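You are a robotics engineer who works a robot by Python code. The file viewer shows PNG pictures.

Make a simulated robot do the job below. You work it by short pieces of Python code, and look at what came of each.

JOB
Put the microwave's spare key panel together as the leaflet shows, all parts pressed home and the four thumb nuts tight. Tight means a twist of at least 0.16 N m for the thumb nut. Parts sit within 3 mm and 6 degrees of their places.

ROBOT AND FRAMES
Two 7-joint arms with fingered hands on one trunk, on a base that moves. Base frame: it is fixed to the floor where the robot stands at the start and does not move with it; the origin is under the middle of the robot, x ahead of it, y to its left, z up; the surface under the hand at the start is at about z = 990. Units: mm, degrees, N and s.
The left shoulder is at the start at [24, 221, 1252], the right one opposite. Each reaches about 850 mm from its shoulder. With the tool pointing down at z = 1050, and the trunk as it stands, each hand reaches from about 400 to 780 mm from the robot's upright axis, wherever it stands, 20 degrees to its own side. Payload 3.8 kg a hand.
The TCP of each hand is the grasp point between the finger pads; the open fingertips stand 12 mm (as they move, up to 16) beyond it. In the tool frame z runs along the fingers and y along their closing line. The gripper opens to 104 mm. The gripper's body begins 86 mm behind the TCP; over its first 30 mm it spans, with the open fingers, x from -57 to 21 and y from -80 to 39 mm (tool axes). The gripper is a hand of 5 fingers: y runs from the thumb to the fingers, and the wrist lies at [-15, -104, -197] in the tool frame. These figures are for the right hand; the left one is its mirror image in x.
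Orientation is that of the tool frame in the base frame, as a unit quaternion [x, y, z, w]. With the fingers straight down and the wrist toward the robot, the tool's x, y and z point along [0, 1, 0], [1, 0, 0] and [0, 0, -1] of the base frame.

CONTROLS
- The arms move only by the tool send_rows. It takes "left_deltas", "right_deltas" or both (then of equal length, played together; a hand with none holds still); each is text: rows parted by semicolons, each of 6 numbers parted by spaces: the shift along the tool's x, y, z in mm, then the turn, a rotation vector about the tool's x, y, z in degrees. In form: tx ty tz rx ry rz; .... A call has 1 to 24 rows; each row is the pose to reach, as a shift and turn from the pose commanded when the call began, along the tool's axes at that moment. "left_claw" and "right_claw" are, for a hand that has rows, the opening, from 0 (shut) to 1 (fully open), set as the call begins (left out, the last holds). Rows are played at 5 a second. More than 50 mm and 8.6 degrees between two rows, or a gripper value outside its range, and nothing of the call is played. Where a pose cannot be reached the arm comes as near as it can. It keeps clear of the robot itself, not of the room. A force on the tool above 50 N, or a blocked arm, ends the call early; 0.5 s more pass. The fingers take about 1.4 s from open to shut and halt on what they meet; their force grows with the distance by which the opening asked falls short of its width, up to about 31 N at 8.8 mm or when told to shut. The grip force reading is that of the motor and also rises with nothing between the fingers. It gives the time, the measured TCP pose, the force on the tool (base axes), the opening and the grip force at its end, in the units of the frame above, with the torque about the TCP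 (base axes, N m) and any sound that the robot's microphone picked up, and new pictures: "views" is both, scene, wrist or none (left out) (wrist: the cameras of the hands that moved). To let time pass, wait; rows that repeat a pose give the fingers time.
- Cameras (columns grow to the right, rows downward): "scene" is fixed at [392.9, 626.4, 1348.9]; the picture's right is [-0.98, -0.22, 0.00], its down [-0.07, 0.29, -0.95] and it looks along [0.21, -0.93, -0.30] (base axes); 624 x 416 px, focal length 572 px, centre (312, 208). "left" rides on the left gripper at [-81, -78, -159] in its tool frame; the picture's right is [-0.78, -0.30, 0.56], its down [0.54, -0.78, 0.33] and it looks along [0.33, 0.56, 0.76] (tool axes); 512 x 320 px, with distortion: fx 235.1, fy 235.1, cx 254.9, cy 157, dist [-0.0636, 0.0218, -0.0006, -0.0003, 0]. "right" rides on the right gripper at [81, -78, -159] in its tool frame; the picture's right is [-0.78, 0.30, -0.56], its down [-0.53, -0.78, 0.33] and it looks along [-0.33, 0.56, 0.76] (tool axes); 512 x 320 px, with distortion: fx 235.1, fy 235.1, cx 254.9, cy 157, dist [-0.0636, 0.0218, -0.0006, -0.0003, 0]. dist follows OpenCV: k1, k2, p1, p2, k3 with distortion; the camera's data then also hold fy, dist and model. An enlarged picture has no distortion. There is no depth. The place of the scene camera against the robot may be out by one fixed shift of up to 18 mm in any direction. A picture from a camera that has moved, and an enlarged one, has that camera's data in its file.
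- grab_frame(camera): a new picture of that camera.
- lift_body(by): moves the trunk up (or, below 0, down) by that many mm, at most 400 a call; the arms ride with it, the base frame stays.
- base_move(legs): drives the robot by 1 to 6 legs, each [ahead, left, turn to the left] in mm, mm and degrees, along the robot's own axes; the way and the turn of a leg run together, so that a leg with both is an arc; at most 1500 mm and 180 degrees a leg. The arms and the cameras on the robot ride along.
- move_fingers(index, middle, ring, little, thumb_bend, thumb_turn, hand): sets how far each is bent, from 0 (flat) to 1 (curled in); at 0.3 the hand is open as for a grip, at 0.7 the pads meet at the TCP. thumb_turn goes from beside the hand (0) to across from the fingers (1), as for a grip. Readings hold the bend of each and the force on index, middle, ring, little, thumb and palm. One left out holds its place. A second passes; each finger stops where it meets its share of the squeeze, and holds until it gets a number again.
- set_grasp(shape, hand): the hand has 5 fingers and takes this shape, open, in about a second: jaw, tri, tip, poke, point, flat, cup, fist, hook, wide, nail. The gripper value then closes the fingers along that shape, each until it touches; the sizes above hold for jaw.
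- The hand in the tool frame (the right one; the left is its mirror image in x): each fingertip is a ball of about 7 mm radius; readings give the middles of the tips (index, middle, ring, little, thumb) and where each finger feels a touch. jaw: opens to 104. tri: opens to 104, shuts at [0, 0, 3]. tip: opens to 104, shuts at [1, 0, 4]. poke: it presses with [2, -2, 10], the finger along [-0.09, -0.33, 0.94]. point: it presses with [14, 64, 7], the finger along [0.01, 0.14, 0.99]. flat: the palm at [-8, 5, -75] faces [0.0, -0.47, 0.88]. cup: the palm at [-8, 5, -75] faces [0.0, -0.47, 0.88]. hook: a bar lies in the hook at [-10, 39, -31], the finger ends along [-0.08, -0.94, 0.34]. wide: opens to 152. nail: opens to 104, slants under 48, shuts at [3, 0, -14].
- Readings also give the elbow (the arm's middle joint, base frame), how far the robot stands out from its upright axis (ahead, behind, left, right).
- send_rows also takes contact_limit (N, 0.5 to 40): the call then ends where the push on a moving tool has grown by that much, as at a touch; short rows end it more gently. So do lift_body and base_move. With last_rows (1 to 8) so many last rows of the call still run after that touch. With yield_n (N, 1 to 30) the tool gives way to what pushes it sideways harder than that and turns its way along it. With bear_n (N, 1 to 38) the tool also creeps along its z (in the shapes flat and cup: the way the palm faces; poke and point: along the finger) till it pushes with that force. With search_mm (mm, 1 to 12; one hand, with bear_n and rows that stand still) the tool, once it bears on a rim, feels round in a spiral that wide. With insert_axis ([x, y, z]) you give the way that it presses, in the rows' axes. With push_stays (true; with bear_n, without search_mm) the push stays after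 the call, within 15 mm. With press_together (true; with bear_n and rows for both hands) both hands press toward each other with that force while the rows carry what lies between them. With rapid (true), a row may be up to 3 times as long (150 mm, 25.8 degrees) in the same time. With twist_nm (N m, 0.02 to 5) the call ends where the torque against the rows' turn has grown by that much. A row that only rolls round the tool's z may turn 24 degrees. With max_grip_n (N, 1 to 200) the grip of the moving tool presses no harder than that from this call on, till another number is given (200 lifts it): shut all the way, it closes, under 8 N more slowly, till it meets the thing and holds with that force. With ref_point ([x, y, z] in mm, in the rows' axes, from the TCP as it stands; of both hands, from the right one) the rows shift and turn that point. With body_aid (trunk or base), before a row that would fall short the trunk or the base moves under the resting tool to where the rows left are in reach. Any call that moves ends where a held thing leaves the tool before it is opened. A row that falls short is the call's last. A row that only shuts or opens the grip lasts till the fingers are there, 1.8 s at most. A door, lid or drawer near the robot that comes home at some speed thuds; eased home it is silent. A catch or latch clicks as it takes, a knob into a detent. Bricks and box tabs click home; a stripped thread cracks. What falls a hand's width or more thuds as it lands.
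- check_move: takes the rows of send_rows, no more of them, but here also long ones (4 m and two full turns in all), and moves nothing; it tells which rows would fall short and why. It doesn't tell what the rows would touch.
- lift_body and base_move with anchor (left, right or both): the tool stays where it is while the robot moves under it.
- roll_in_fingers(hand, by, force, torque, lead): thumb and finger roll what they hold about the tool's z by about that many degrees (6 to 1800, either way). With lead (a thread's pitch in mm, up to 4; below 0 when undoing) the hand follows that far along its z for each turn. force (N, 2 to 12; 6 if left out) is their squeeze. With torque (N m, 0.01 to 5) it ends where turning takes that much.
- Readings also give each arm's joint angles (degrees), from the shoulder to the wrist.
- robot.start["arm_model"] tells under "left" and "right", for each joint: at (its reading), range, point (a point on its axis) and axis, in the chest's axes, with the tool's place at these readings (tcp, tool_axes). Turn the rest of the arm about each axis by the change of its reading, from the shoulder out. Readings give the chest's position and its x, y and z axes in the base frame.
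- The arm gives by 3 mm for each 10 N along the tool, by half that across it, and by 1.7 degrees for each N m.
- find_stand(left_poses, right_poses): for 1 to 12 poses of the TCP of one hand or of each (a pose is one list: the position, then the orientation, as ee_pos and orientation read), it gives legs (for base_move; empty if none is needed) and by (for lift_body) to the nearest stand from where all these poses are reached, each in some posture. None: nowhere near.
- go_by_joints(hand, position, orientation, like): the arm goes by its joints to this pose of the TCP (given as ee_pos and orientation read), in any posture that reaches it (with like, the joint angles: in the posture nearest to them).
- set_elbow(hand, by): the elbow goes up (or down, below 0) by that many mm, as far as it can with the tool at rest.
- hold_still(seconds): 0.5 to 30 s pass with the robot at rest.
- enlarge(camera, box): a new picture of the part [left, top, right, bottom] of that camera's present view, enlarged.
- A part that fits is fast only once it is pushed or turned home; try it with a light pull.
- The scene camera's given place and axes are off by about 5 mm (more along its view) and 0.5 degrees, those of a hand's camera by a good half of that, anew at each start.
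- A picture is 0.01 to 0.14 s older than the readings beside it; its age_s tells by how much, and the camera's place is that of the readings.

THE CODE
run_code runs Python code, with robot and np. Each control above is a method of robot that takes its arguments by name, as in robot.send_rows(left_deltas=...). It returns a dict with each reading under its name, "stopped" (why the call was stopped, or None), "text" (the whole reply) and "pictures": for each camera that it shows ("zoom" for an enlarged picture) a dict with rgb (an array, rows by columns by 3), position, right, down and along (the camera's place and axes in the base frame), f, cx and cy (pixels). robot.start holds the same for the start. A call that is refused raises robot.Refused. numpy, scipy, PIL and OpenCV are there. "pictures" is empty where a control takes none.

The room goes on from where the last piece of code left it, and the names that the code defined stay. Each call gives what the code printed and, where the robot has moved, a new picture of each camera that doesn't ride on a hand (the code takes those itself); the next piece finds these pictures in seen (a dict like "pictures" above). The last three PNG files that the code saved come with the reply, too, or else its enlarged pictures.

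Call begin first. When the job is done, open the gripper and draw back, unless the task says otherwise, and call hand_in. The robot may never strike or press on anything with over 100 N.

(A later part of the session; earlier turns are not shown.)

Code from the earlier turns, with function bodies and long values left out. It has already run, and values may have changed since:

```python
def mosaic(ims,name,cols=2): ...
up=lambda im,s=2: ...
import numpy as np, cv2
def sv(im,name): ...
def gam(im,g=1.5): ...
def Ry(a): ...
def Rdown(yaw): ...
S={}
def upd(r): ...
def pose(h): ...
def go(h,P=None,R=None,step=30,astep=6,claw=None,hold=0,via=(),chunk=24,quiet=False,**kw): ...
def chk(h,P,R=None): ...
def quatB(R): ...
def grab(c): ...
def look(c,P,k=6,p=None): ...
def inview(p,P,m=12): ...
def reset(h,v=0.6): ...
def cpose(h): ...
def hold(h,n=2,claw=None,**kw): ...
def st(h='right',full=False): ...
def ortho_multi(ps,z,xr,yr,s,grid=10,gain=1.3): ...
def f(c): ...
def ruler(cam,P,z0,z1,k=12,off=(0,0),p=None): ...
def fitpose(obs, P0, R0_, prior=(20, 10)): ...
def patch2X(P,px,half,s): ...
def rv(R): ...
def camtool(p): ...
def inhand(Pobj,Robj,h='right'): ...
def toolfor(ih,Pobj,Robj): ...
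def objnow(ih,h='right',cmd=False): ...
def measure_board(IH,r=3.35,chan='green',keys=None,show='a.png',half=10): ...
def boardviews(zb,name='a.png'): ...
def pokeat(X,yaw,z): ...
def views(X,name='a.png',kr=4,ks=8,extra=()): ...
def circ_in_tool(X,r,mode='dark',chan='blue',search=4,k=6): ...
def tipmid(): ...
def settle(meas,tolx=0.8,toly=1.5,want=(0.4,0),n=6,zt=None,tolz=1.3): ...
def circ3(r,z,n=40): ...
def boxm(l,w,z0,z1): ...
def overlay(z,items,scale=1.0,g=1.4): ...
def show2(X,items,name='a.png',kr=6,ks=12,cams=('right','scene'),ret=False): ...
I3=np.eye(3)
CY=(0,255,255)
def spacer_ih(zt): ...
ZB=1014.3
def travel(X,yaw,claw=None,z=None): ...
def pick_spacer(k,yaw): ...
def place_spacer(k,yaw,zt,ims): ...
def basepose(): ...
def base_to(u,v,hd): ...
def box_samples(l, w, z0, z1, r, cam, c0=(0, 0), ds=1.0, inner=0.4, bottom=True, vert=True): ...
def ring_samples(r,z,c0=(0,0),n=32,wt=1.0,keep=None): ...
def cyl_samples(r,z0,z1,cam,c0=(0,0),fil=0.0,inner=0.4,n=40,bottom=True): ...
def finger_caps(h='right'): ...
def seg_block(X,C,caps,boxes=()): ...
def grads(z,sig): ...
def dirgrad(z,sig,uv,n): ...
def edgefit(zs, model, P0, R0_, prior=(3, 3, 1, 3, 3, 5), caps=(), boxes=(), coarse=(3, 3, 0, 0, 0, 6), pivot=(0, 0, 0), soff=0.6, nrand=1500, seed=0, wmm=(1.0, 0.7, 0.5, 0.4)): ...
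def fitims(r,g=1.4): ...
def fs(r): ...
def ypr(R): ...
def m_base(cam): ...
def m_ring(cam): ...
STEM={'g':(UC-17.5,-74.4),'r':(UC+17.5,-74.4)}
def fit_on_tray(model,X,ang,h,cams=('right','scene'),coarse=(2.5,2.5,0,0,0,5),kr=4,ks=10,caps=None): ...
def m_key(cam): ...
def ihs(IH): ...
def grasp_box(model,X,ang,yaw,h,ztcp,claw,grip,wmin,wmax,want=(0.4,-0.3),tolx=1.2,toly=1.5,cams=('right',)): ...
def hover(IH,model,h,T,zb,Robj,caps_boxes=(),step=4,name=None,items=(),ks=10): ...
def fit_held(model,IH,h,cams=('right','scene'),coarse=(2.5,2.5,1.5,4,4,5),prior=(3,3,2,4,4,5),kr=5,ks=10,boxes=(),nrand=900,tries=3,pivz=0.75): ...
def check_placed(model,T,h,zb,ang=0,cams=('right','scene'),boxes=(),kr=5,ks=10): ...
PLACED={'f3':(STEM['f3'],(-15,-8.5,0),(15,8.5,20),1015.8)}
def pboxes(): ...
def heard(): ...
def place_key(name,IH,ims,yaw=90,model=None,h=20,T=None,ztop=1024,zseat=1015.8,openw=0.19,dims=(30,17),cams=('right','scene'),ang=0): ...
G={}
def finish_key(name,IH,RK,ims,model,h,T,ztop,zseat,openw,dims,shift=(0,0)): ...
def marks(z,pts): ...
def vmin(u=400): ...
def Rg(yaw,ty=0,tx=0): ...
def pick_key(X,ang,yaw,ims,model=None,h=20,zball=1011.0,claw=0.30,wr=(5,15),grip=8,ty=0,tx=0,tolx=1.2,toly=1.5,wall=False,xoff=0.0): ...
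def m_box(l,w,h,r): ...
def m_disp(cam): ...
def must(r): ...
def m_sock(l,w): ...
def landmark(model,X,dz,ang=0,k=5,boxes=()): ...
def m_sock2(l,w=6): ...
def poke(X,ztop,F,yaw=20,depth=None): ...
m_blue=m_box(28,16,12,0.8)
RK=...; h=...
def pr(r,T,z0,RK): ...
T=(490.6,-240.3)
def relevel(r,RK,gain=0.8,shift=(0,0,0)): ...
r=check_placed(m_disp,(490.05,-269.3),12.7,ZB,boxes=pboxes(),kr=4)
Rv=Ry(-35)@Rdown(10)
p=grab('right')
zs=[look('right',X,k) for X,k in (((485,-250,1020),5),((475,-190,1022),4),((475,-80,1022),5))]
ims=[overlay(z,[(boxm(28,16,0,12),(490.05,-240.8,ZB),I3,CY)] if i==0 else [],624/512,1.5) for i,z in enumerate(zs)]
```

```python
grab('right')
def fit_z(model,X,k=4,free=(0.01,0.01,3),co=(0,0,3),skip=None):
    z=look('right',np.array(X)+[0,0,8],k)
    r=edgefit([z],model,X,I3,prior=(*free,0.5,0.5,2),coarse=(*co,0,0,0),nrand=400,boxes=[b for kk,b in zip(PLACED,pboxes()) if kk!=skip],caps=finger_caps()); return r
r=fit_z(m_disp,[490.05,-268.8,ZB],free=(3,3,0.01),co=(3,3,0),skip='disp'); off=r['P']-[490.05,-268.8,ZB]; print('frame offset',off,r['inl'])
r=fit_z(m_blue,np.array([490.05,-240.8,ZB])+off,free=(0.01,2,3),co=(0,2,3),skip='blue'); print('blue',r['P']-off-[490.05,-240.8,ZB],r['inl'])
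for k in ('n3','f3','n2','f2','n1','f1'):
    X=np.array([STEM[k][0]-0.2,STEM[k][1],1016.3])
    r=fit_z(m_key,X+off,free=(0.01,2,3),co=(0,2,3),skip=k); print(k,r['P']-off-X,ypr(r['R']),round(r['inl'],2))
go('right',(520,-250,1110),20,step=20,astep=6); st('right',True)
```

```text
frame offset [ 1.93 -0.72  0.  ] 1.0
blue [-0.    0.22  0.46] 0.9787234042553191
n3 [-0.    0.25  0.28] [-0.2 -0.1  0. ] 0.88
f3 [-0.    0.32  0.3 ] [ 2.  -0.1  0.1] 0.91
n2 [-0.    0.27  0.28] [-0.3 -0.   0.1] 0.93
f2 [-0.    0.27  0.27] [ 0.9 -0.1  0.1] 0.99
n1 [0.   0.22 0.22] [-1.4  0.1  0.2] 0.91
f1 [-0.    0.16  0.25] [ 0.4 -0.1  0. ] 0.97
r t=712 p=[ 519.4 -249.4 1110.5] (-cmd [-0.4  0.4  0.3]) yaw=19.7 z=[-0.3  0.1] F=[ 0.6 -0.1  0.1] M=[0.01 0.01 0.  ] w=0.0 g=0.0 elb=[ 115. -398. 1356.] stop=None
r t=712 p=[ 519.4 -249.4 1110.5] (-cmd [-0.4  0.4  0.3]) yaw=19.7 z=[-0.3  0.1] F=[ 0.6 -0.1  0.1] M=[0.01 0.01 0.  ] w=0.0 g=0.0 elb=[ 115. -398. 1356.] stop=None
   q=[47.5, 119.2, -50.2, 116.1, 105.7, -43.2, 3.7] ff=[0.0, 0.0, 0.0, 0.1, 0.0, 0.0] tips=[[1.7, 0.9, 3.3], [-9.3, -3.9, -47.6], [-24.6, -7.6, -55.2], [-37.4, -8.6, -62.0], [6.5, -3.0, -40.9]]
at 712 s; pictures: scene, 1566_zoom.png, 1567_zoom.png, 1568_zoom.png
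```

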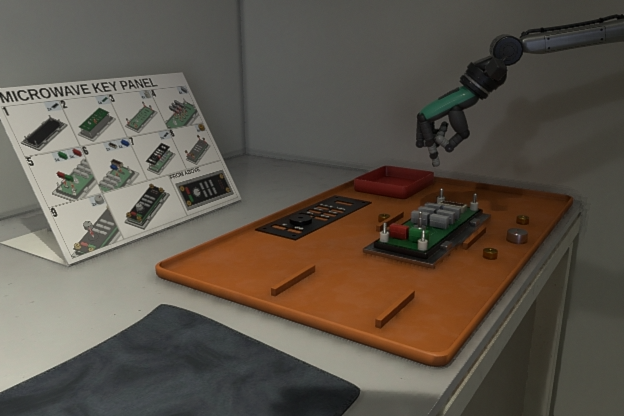

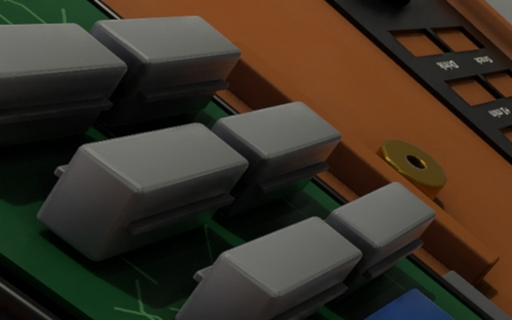

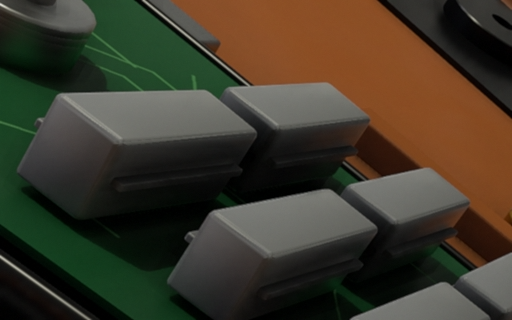

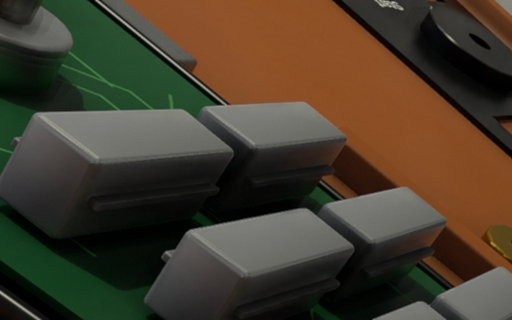

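```python
upd(robot.set_grasp(shape='tri',hand='right')); reset('right')
FV=[]
for P,yaw in [((720,-150,1110),10),((720,-270,1110),10)]:
    go('right',P,yaw,step=30,hold=1,claw=1.0); p=grab('right')
    pts=[(u,v,998) for u in (690,745) for v in (-30,-70,-110,-150,-190,-230,-270)]
    FV.append([look('right',X,4) for X in pts if inview(p,X,10)])
mosaic([ortho_multi(t,997.4,(660,770),(-295,-10),4.3,grid=10,gain=1.5) for t in FV],'a.png',1)
grab('scene'); sv(up(ruler('scene',(715,-95),992,1010,14)),'b.png')
```

```text
r t=716 p=[ 717.9 -150.3 1108.3] (-cmd [-0.9 -0.1 -0.7]) yaw=10.3 z=[0. 0.] F=[-0.1 -0.3 -0.4] M=[-0.01 -0.01  0.03] w=102.1 g=0.0 elb=[ 328. -286. 1188.] stop=None
r t=717 p=[ 721.  -269.4 1110.8] (-cmd [0.6 0.4 0.5]) yaw=10.0 z=[-0.  -0.3] F=[-0.4  0.1  0.1] M=[-0.03  0.01  0.03] w=102.1 g=0.1 elb=[ 309. -317. 1199.] stop=None
at 717 s; pictures: scene, a.png, b.png
```

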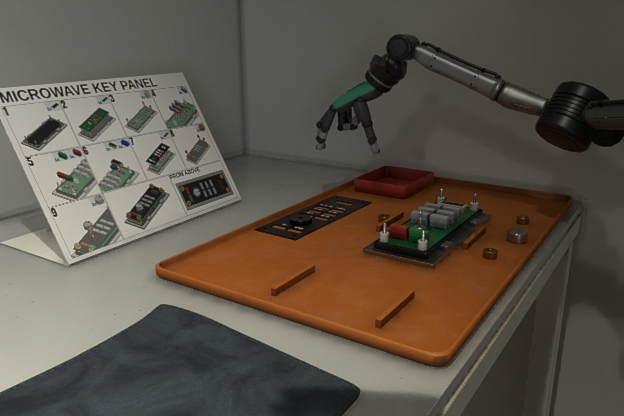

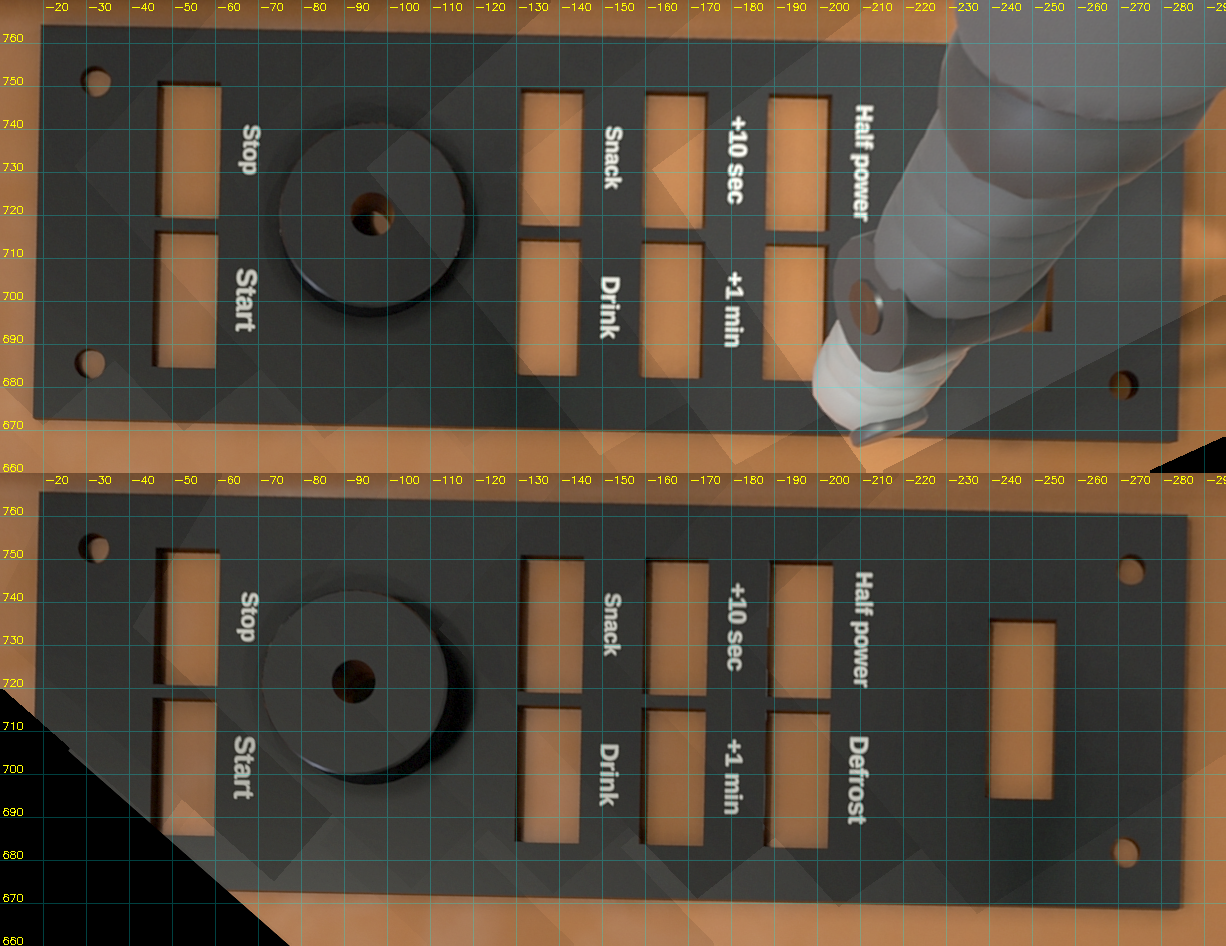

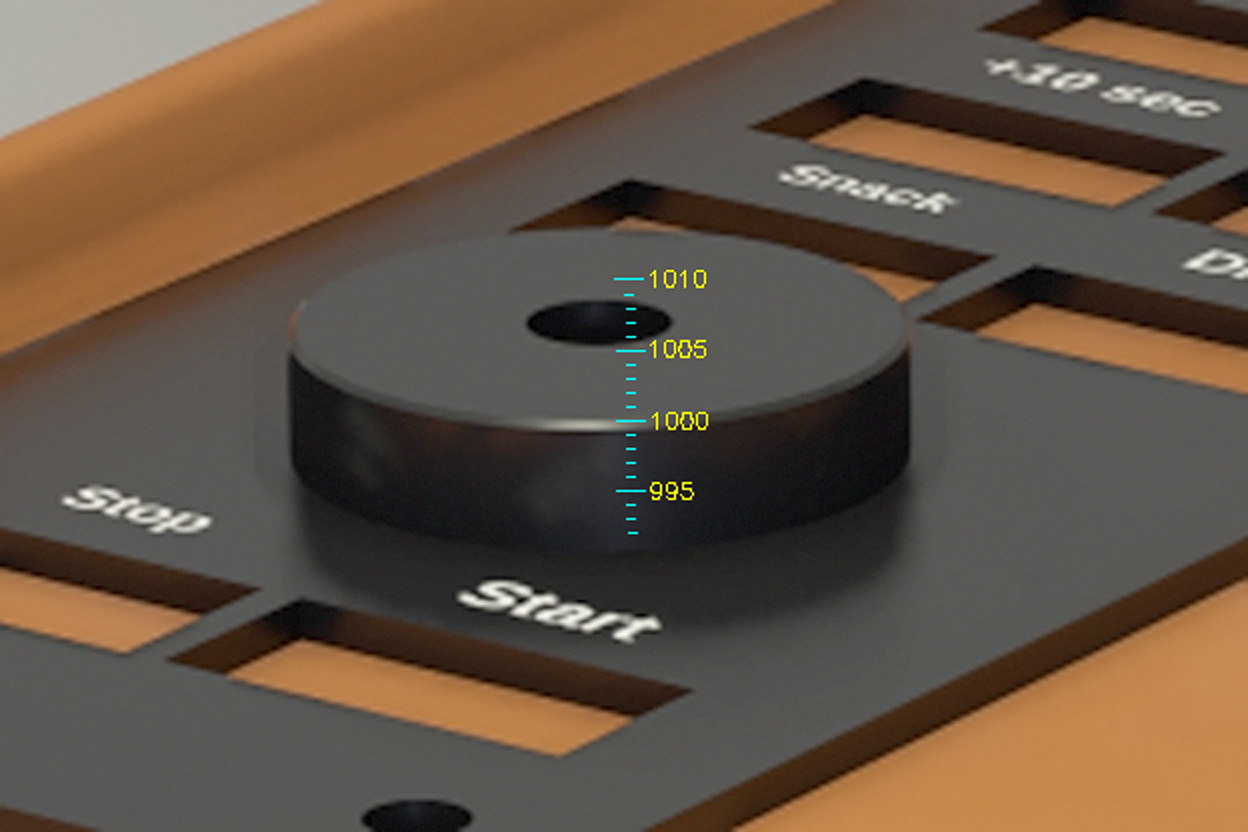

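```python
for yaw in (89,70,45,0): print(yaw,chk('right',(717.5,-96,1009),yaw).split('\n')[0][:150])
go('right',(420,60,1170),90,step=35,astep=7,hold=1); st('right',True)
pa=grab('right')
go('right',(400,20,1170),120,step=35,astep=7,hold=1); st('right',True)
pb=grab('right'); mosaic([up(gam(pa['rgb'],1.3)),up(gam(pb['rgb'],1.3))],'a.png',1); print(pa['position'],pb['position'],basepose())
```

```text
89 right hand would fall short: row 4 (row 4: the arm is stretched; short by 31.0 mm and 12.0 degrees; the last pose is in reach with the trunk moved by 
70 every row is in reach
45 every row is in reach
0 every row is in reach
r t=721 p=[ 420.1   60.1 1170.5] (-cmd [0.  0.  0.2]) yaw=89.6 z=[ 0.4 -0.2] F=[-0.5 -0.6 -0.2] M=[ 0.    0.02 -0.01] w=102.1 g=0.1 elb=[ 323. -288. 1173.] stop=None
r t=721 p=[ 420.1   60.1 1170.5] (-cmd [0.  0.  0.2]) yaw=89.6 z=[ 0.4 -0.2] F=[-0.5 -0.6 -0.2] M=[ 0.    0.02 -0.01] w=102.1 g=0.1 elb=[ 323. -288. 1173.] stop=None
   q=[57.9, 55.4, -28.6, 119.6, 97.4, -90.6, -14.0] ff=[0.1, 0.0, 0.0, 0.1, 0.1, 0.1] tips=[[8.6, 59.0, 3.8], [-8.8, 59.0, 3.9], [-24.6, -7.6, -55.2], [-37.4, -8.6, -62.0], [0.1, -58.5, 2.1]]
r t=722 p=[ 400.9   19.8 1170.3] (-cmd [ 0.5 -0.1  0.2]) yaw=120.1 z=[-0.3  0. ] F=[-0.2  0.  -0.5] M=[ 0.01 -0.05  0.  ] w=102.1 g=0.0 elb=[ 323. -285. 1169.] stop=None
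r t=722 p=[ 400.9   19.8 1170.3] (-cmd [ 0.5 -0.1  0.2]) yaw=120.1 z=[-0.3  0. ] F=[-0.2  0.  -0.5] M=[ 0.01 -0.05  0.  ] w=102.1 g=0.0 elb=[ 323. -285. 1169.] stop=None
   q=[56.4, 54.1, -25.5, 113.0, 112.8, -103.2, -42.2] ff=[0.0, 0.0, 0.0, 0.0, 0.1, 0.0] tips=[[8.6, 59.0, 3.8], [-8.8, 59.0, 3.9], [-24.6, -7.6, -55.2], [-37.4, -8.6, -62.0], [0.1, -58.5, 2.1]]
[ 335.51  -18.57 1328.03] [ 369.72  -90.14 1327.73] [-1.02 78.51 19.6 ]
at 722 s; pictures: scene, a.png
```

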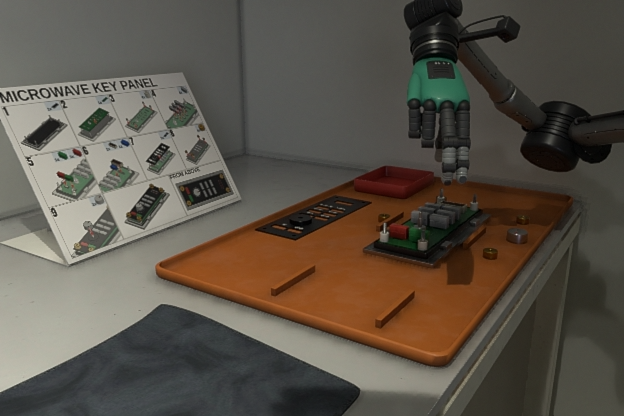

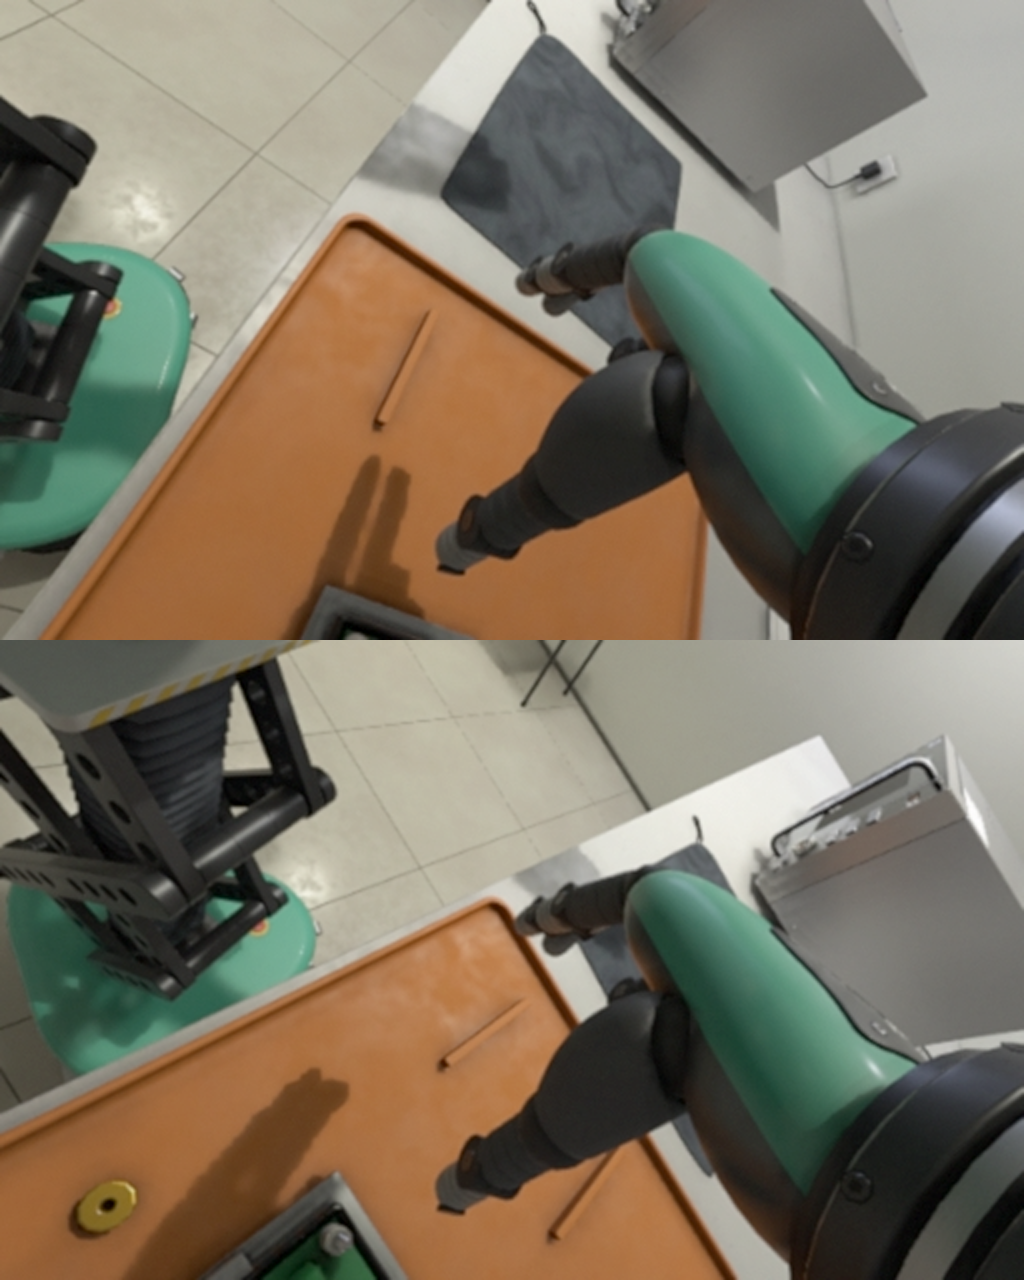

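```python
def m_plate(cam):  # origin: centre of the top face; x toward the display end; y to the far side
    out=[]
    def rect(cx,cy,l,w,ds,wt=1.0):
        for t in np.arange(-l/2+1,l/2-0.9,ds): out.extend([[cx+t,cy+w/2,0,1,0,0,wt],[cx+t,cy-w/2,0,1,0,0,wt]])
        for t in np.arange(-w/2+1,w/2-0.9,ds): out.extend([[cx+l/2,cy+t,0,0,1,0,wt],[cx-l/2,cy+t,0,0,1,0,wt]])
    return out
BOSS=np.array([717.6,-95.8]); YAWP=73
travel((600,-60),YAWP,claw=0.55,z=1100)
print(chk('right',(717.6,-95.8,1008),YAWP).split('\n')[0])
R=Rdown(YAWP); P=np.array([*BOSS,0])-R@np.array([0,0.5,0])
must(go('right',(P[0],P[1],1040),R,via=[((P[0],P[1],1085),R)],step=20,hold=1))
def boss_in_tool(zt=1006.6,X=None):
    X=np.array([*BOSS,zt]) if X is None else X
    grab('right'); z=look('right',X,4)
    def m(cam): return np.vstack([cyl_samples(21,-9.2,0,cam,fil=0.6,inner=0.5,n=80),ring_samples(4.85,0,n=30)])
    r=edgefit([z],m,X,I3,prior=(3,3,0.5,0.1,0.1,0.01),coarse=(3,3,0,0,0,0),caps=finger_caps(),nrand=400)
    return r,inhand(r['P'],I3)[0]
r,t=boss_in_tool(); print(fs(r),t); ims=fitims(r,2)
G['touch_ok']=1013; must(go('right',(P[0],P[1],1011),R,step=3,contact_limit=3,hold=1)); G['touch_ok']=None
hold('right',6,bear_n=2.5); st('right',True)
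r,t=boss_in_tool(); print(fs(r),t); ims+=fitims(r,2)
grab('scene'); ims.append(gam(look('scene',(*BOSS,1010),8)['rgb'],1.7)); mosaic(ims,'a.png')
```

```text
every row is in reach
r t=726 p=[ 717.5  -94.8 1039. ] (-cmd [ 0.   0.9 -0.6]) yaw=73.0 z=[ 0.  -0.1] F=[ 0.6 -0.6  0.2] M=[ 0.06 -0.03 -0.02] w=56.9 g=0.1 elb=[ 373. -199. 1204.] stop=None
P=[ 718.74  -96.36 1006.56] rot=[-0. -0.  0.] inl=0.93 n=146 rms=0.09 off=[0. 0. 0.] [-1.59 -1.08 32.45]
r t=729 p=[ 717.8  -95.9 1010.1] (-cmd [ 0.3  0.3 -0.6]) yaw=73.0 z=[ 0.  -0.1] F=[ 0.6  0.3 -0.3] M=[-0.04 -0.01  0.04] w=56.9 g=0.0 elb=[ 371. -198. 1196.] stop=None
r t=730 p=[ 717.4  -93.9 1010.6] (-cmd [-0.2  2.3  0.8]) yaw=73.0 z=[0.2 0.1] F=[-0.1 -0.5  2.6] M=[ 0.06 -0.04  0.  ] w=56.7 g=0.0 elb=[ 373. -195. 1193.] stop=None
   q=[71.8, 37.0, -33.1, 31.6, 78.7, -83.0, -70.2] ff=[0.0, 2.4, 0.0, 0.1, 0.1, 0.1] tips=[[8.8, 35.5, 4.4], [-8.9, 35.4, 3.5], [-24.6, -7.6, -55.2], [-37.5, -8.5, -61.7], [0.4, -37.0, 2.8]]
P=[ 717.93  -96.44 1006.42] rot=[-0.  0. -0.] inl=0.91 n=141 rms=0.09 off=[0. 0. 0.] [-1.24 -2.31  4.18]
at 731 s; pictures: scene, a.png
```

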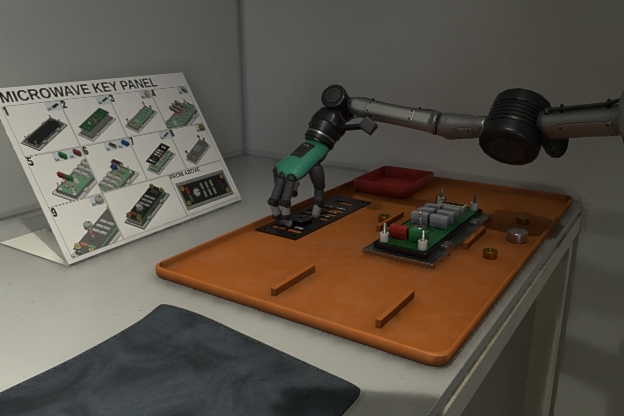

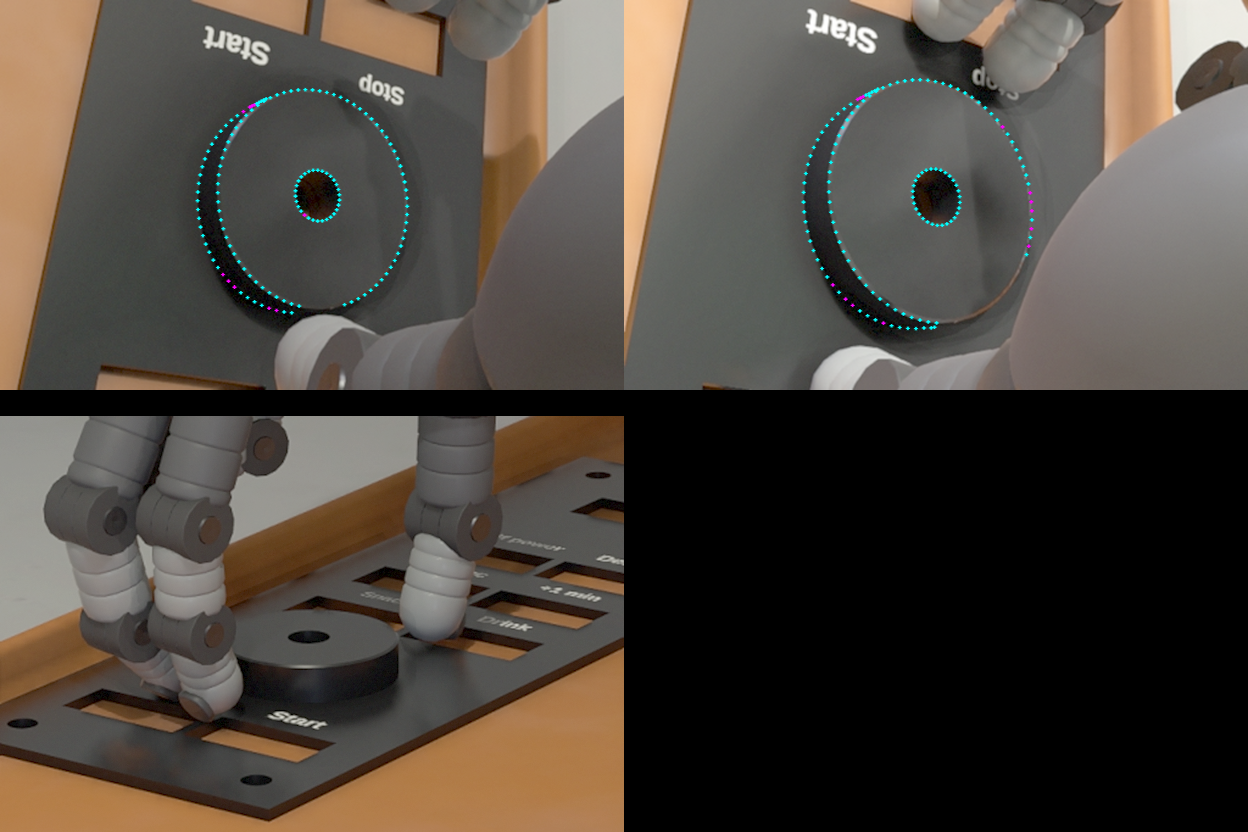

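```python
p,R=cpose('right'); go('right',[p[0],p[1],1050],None,step=10,quiet=True)
go('right',[p[0]-30,p[1],1075],None,step=15,quiet=True)
upd(robot.set_grasp(shape='tip',hand='right')); reset('right')
YAWP=88.8; R=Rg(YAWP,28,0); BOSS=np.array([718.0,-96.2])
def tcpb(z,R): return np.array([*BOSS,z])-R@np.array([0.2,-0.8,3.5])
print(chk('right',tcpb(1005,R),R).split('\n')[0])
must(go('right',tcpb(1060,R),R,step=20,claw=0.50,hold=2))
must(go('right',tcpb(1020,R),R,step=10,hold=1))
G['touch_ok']=1012; must(go('right',tcpb(1006,R),R,step=1.5,contact_limit=2.5,hold=1)); G['touch_ok']=None
ax=(R.T@np.array([0,0,-1.])).tolist()
hold('right',6,bear_n=2.5,insert_axis=ax); st('right',True)
r,t=boss_in_tool(); p,Rn=pose('right'); T_=np.array(S['right_fingertips']); print(fs(r)); print('tips rel. boss top',p+Rn@T_[0]-r['P'],p+Rn@T_[4]-r['P']); ims=fitims(r,2)
grab('scene'); ims.append(gam(look('scene',(*BOSS,1010),10)['rgb'],1.7)); mosaic(ims,'a.png')
```

```text
every row is in reach
r t=736 p=[ 716.9  -94.6 1062.6] (-cmd [ 0.2  0.4 -0.3]) yaw=88.7 z=[26.8 -0.4] F=[ 0.2  0.3 -0.1] M=[ 0.02 -0.02 -0.02] w=51.8 g=0.0 elb=[ 326. -272. 1154.] stop=None
r t=737 p=[ 715.9  -96.6 1023.5] (-cmd [-0.4 -0.8  0.2]) yaw=88.7 z=[27.  -0.8] F=[-0.2  0.   0.8] M=[ 0.03 -0.01  0.01] w=51.8 g=0.0 elb=[ 319. -276. 1141.] stop=None
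r t=740 p=[ 716.1  -96.1 1011.3] (-cmd [-0.4 -0.6 -0. ]) yaw=88.7 z=[27.  -0.8] F=[0.4 0.3 1.4] M=[0.   0.   0.01] w=52.1 g=0.1 elb=[ 321. -268. 1138.] stop=stopped in row 11 (right hand): the force on the tool changed by as much as was asked; the commanded pose now lies on the row's line, as far along as the tool got
   | stopped in row 11 (right hand): the force on the tool changed by as much as was asked; the commanded pose now lies on the row's line, as far along as the tool got
r t=741 p=[ 716.   -96.  1011.4] (-cmd [-0.6 -0.6  0.9]) yaw=88.7 z=[27.1 -0.8] F=[1.6 0.4 2.9] M=[ 0.01 -0.03 -0.02] w=52.1 g=0.1 elb=[ 318. -271. 1141.] stop=None
   q=[48.3, 50.2, -25.6, 67.7, 83.1, -67.2, -83.5] ff=[2.2, 0.1, 0.1, 0.0, 1.4, 0.0] tips=[[0.8, 33.6, 5.0], [-8.4, -3.6, -46.9], [-24.6, -7.6, -55.2], [-36.1, -8.0, -62.1], [0.7, -34.6, 3.5]]
P=[ 718.2   -95.72 1006.36] rot=[-0. -0.  0.] inl=0.93 n=163 rms=0.12 off=[0. 0. 0.]
tips rel. boss top [ 0.2  33.24  0.16] [ -2.01 -34.93   1.73]
at 741 s; pictures: scene, a.png
```

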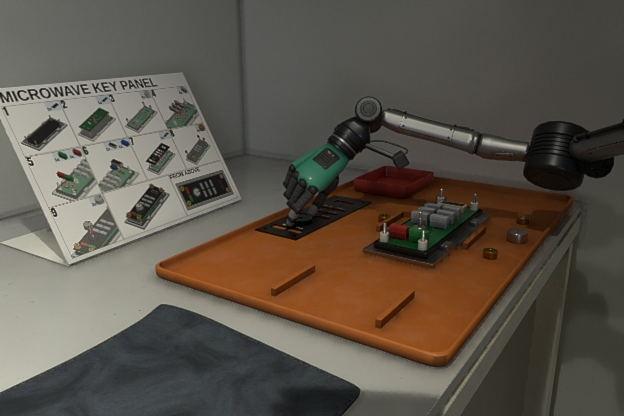

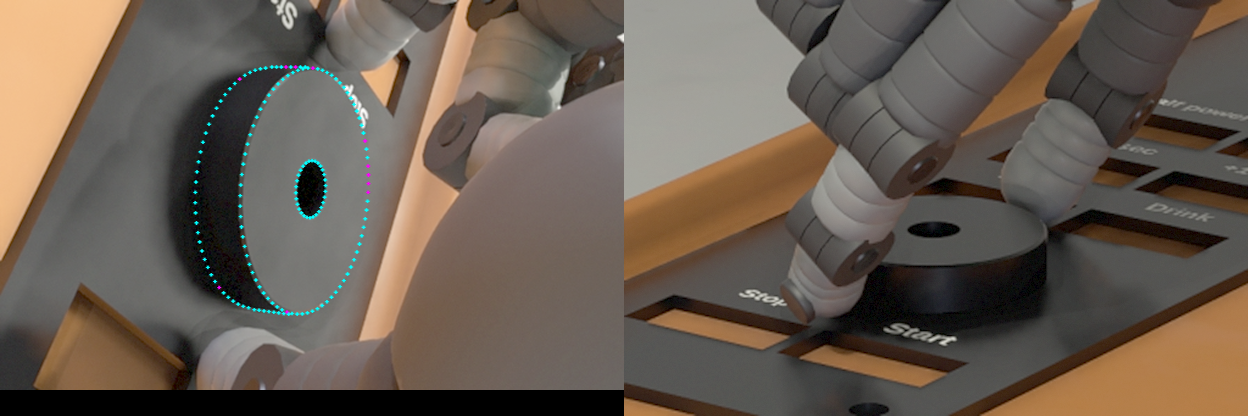

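```python
import inspect
st('right',True)
print(S['text'])
zs=grab('scene'); zr=grab('right')
import PIL.Image as I
I.fromarray(zs['rgb']).resize((1248,832)).save('a.png'); I.fromarray(zr['rgb']).resize((1024,640)).save('b.png')
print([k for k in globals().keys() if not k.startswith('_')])
```

```text
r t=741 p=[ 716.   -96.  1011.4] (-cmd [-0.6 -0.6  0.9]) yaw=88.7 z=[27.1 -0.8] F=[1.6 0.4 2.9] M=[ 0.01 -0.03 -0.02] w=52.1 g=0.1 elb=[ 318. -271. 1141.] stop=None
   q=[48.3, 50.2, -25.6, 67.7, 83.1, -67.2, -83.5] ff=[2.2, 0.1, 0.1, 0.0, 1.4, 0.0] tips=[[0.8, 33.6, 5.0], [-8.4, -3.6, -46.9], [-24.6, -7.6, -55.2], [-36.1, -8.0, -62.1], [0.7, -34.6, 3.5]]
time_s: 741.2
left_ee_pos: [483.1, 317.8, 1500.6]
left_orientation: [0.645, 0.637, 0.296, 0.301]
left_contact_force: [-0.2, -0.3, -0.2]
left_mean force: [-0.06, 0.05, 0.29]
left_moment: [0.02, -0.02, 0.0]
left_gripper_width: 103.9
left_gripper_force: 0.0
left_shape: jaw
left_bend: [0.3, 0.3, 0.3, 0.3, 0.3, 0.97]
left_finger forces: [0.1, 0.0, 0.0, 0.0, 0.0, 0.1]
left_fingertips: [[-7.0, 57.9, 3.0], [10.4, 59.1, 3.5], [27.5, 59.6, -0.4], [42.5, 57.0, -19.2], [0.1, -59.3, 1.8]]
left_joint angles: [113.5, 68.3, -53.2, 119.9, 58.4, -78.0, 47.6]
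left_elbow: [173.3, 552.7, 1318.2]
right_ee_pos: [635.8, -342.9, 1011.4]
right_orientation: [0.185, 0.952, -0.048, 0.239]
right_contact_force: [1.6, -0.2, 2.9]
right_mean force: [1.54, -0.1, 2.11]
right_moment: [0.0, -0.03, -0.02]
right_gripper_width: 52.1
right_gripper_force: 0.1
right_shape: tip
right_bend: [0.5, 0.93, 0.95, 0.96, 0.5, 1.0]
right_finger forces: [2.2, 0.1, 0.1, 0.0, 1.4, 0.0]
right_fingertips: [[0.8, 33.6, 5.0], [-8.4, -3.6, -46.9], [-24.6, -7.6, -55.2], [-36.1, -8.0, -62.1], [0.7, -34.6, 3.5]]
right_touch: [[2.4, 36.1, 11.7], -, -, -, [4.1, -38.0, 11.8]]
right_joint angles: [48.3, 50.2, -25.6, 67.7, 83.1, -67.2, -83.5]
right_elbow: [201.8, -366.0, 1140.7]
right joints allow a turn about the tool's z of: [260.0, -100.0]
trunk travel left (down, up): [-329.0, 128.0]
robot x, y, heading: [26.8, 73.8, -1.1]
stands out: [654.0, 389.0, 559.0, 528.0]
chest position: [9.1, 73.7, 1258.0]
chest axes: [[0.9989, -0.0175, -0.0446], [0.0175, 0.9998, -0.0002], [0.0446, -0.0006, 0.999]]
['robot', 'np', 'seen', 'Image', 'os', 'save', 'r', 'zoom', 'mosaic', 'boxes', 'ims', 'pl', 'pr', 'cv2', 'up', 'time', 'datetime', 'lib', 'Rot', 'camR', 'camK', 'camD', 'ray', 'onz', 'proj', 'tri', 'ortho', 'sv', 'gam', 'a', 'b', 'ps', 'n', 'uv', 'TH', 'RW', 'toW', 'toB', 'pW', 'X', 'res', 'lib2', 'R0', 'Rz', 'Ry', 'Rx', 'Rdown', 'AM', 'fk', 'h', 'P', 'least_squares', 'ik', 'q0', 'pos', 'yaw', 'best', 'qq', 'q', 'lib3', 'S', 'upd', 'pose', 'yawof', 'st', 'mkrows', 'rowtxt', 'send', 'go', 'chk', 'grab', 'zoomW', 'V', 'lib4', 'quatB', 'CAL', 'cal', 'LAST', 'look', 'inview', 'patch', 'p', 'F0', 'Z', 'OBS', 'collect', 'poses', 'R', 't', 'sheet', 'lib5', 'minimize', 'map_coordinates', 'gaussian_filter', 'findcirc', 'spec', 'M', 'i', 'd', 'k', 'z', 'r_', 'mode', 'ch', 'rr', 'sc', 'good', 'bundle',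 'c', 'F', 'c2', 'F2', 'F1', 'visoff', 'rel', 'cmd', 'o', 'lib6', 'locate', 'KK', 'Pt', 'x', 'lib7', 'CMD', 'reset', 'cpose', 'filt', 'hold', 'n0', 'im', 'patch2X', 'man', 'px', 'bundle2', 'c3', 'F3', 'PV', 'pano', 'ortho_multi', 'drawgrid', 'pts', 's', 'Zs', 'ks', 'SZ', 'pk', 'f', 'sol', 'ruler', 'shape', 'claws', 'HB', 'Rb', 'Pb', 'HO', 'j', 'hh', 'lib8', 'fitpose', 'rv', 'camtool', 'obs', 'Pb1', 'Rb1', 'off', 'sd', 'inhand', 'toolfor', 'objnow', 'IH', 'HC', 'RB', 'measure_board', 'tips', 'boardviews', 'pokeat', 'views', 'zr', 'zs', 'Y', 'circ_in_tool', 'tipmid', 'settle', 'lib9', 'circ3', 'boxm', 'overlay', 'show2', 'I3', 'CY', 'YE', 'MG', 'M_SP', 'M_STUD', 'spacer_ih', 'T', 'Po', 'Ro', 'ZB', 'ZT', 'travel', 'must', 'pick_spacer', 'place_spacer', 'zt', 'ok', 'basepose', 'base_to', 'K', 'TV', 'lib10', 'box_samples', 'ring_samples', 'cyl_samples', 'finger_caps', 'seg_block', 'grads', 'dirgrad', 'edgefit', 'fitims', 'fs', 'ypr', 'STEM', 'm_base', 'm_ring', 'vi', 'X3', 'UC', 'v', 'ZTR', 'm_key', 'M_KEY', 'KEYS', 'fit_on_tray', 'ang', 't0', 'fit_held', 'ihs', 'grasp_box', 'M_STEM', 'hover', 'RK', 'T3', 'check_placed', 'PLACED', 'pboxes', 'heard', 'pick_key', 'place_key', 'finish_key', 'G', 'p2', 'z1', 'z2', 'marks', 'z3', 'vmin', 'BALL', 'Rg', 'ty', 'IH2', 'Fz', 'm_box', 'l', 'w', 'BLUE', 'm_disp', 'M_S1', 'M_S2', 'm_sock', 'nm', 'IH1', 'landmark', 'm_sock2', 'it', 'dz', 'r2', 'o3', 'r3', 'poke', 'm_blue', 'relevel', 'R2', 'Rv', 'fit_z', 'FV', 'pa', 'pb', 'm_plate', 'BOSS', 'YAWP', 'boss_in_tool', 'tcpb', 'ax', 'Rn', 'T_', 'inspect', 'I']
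at 741 s; pictures: a.png, b.png
```

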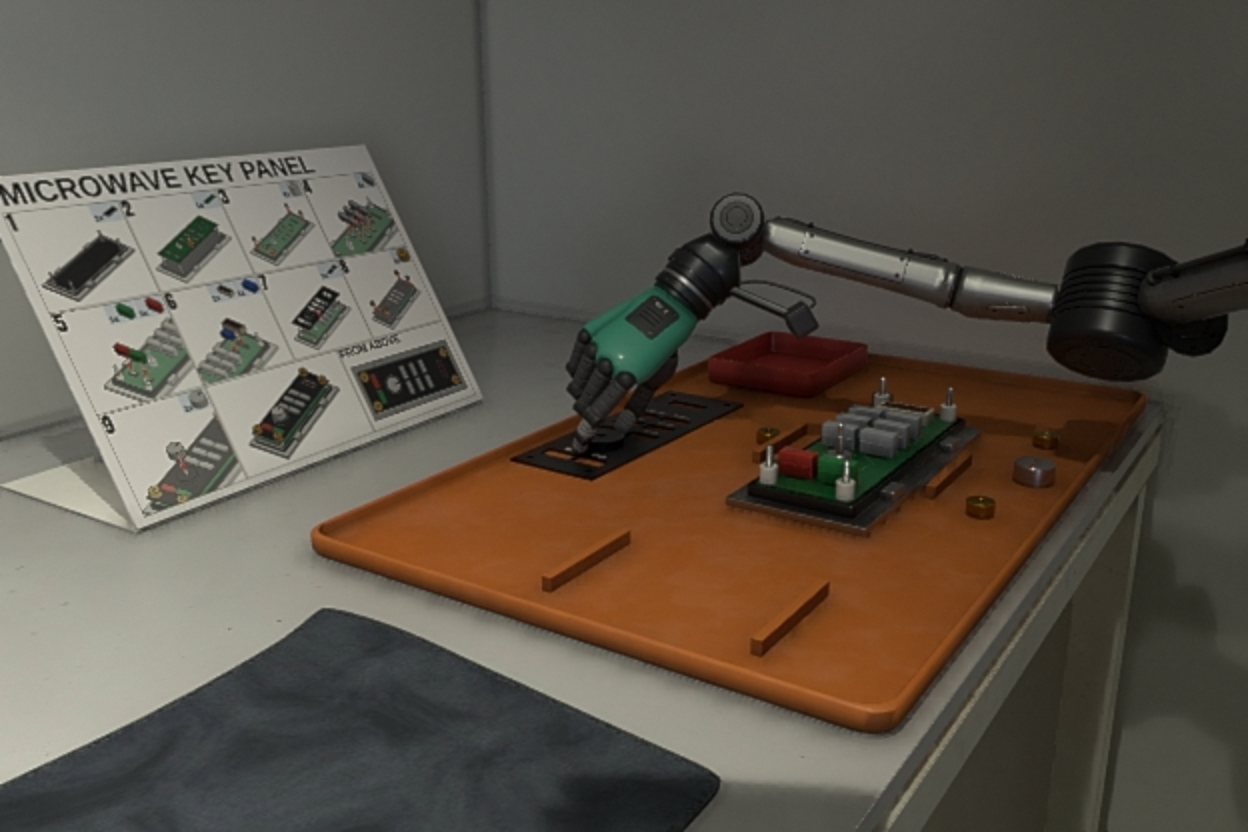

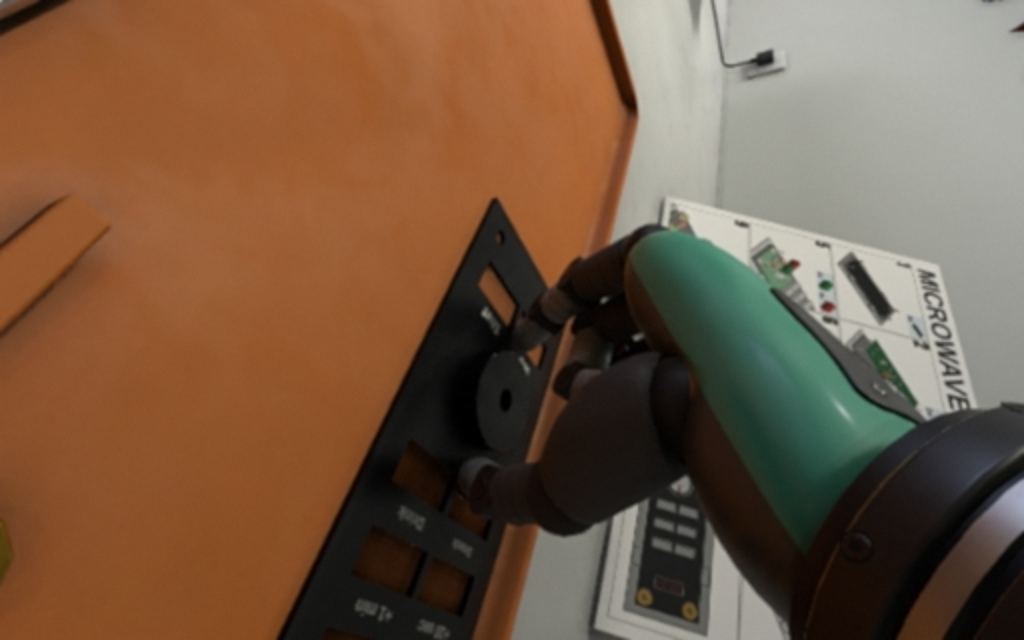

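```python
p,R=cpose('right'); print(p)
go('right',p+[0.7,0,3],None,step=2,hold=1)
hold('right',4,claw=0.44); st('right',True)
r,t=boss_in_tool(); print(r['P'],t)
p1,R1=pose('right')
tips=np.array(S['right_fingertips']); print('idx',p1+R1@tips[0]-r['P'],'th',p1+R1@tips[4]-r['P'])
```

```text
[ 716.51  -95.44 1010.53]
r t=742 p=[ 718.6  -95.9 1012. ] (-cmd [ 1.  -0.3 -0.6]) yaw=88.7 z=[27.  -0.8] F=[-0.1  0.3 -0.3] M=[-0.02 -0.02  0.  ] w=52.1 g=0.2 elb=[ 317. -275. 1137.] stop=None
r t=743 p=[ 718.6  -95.8 1012. ] (-cmd [ 0.8 -0.2 -0.3]) yaw=88.8 z=[27.  -0.7] F=[0.3 0.8 0.4] M=[ 0.   -0.01 -0.02] w=45.9 g=0.0 elb=[ 319. -273. 1140.] stop=None
   q=[48.8, 50.1, -25.7, 67.5, 83.0, -67.6, -83.4] ff=[0.1, 0.0, 0.1, 0.1, 0.0, 0.1] tips=[[0.0, 30.2, 3.2], [-8.4, -3.6, -46.9], [-24.6, -7.6, -55.2], [-36.2, -7.8, -60.9], [0.7, -31.0, 3.3]]
[ 718.58  -95.62 1006.75] [2.53 0.15 4.6 ]
idx [ 2.21 30.02  2.37] th [  0.35 -31.16   2.06]
at 743 s; pictures: scene, 1645_zoom.png
```

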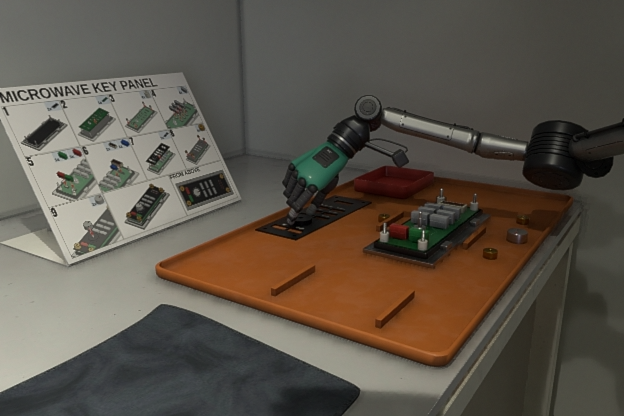

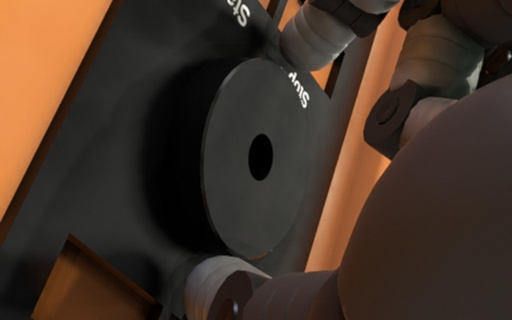

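```python
p,R=cpose('right')
go('right',p+[-1.0,0,-6],None,step=0.8,contact_limit=3)
st('right',True); print(S['right_touch'])
p1,R1=pose('right')
ax=(R1.T@np.array([0,0,-1.])).tolist()
r=hold('right',8,claw=0.0,max_grip_n=14,bear_n=4,insert_axis=ax); st('right',True); print(S['right_touch'], S['stopped'])
r,t=boss_in_tool(); print(r['P'],t)
p1,R1=pose('right')
tips=np.array(S['right_fingertips']); print('idx',p1+R1@tips[0]-r['P'],'th',p1+R1@tips[4]-r['P'])
```

```text
r t=745 p=[ 716.8  -95.9 1010.5] (-cmd [-0.7 -0.3  0.1]) yaw=88.8 z=[27.  -0.7] F=[-0.2 -0.1  1.8] M=[-0.01  0.02  0.01] w=45.7 g=0.0 elb=[ 317. -273. 1137.] stop=stopped in row 6 (right hand): the force on the tool changed by as much as was asked; the commanded pose now lies on the row's line, as far along as the tool got
   | stopped in row 6 (right hand): the force on the tool changed by as much as was asked; the commanded pose now lies on the row's line, as far along as the tool got
r t=745 p=[ 716.8  -95.9 1010.5] (-cmd [-0.7 -0.3  0.1]) yaw=88.8 z=[27.  -0.7] F=[-0.2 -0.1  1.8] M=[-0.01  0.02  0.01] w=45.7 g=0.0 elb=[ 317. -273. 1137.] stop=stopped in row 6 (right hand): the force on the tool changed by as much as was asked; the commanded pose now lies on the row's line, as far along as the tool got
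   q=[48.4, 50.1, -25.6, 67.6, 83.1, -67.4, -83.5] ff=[0.7, 0.0, 0.0, 0.0, 0.6, 0.1] tips=[[0.0, 30.2, 3.2], [-8.4, -3.6, -46.9], [-24.6, -7.6, -55.2], [-36.2, -7.8, -60.9], [0.7, -31.0, 3.3]]
   | stopped in row 6 (right hand): the force on the tool changed by as much as was asked; the commanded pose now lies on the row's line, as far along as the tool got
[[2.7, 32.9, 12.5], None, None, None, [4.1, -33.5, 12.1]]
r t=748 p=[ 717.1  -95.5 1010.2] (-cmd [-0.3  0.1  1.2]) yaw=88.7 z=[27.1 -0.8] F=[ 0.2 -0.2  3.9] M=[-0.01 -0.01 -0.04] w=37.6 g=13.7 elb=[ 317. -273. 1137.] stop=None
   q=[48.4, 50.0, -25.6, 67.5, 83.0, -67.2, -83.6] ff=[14.4, 0.0, 0.0, 0.0, 13.0, 0.0] tips=[[0.1, 24.9, 3.5], [-7.8, -3.0, -59.3], [-24.7, -4.1, -66.3], [-37.3, -5.6, -71.3], [-0.1, -26.1, 3.3]]
[[0.6, 21.2, 5.3], None, None, None, [0.7, -22.5, 3.8]] None
[ 718.59  -97.3  1006.42] [ 0.48 -1.78  4.04]
idx [ 0.7  26.68  0.58] th [ -0.41 -24.31   1.  ]
at 748 s; pictures: scene, 1650_zoom.png
```

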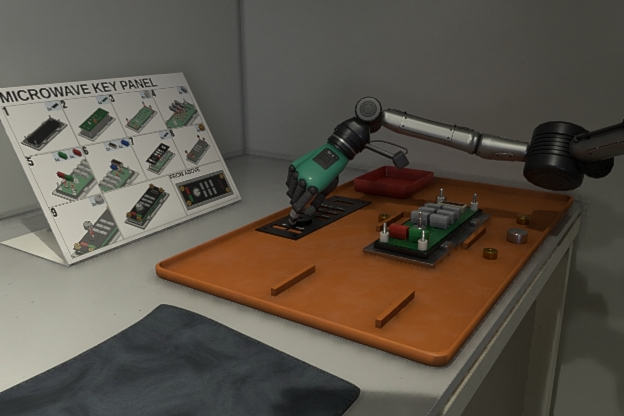

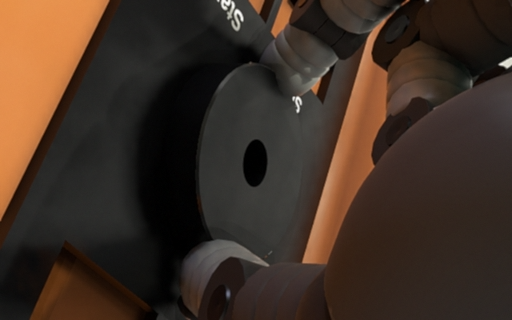

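```python
reset('right'); p,R=cpose('right')
R=Rg(88.8,28,0)
go('right',p+[0,0,10],R,step=2,hold=1); st('right',True); print(S['right_touch'])
ims=[]
zs=grab('scene'); ims.append(look('scene',np.array([717,-150,1005.]),3)['rgb'])
for i in range(2):
    upd(robot.hold_still(seconds=2)); print(S['right_gripper_width'],S['right_touch'],S['right_mean force'] if 'right_mean force' in S else None,S['right_finger forces'])
ims.append(look('scene',np.array([717,-150,1005.]),3)['rgb'])
zr=grab('right')
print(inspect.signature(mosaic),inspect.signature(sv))
I.fromarray(np.vstack(ims)).save('a.png'); I.fromarray(zr['rgb']).resize((1024,640)).save('b.png')
```

```text
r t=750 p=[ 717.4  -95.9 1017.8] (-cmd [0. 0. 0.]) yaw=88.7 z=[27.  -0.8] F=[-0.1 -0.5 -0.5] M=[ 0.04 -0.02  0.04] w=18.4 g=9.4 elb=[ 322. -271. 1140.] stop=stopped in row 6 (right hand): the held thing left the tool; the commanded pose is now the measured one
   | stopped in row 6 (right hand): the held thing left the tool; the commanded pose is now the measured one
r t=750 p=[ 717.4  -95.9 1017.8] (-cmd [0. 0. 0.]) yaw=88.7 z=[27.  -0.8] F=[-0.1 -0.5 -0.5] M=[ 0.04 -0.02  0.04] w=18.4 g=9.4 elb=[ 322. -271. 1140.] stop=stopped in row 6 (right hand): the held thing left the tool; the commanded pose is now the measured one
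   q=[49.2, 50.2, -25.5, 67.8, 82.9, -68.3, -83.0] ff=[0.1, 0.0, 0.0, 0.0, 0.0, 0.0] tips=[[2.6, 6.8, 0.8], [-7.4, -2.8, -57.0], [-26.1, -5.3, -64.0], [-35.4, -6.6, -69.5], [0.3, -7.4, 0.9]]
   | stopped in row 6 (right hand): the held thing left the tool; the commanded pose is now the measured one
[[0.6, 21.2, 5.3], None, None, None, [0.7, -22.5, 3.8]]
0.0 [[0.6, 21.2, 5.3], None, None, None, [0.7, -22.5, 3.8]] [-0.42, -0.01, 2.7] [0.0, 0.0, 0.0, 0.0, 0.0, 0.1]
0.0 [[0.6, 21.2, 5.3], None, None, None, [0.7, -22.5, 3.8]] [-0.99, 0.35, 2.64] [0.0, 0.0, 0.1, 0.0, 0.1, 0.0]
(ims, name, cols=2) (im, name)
at 754 s; pictures: scene, a.png, b.png
```

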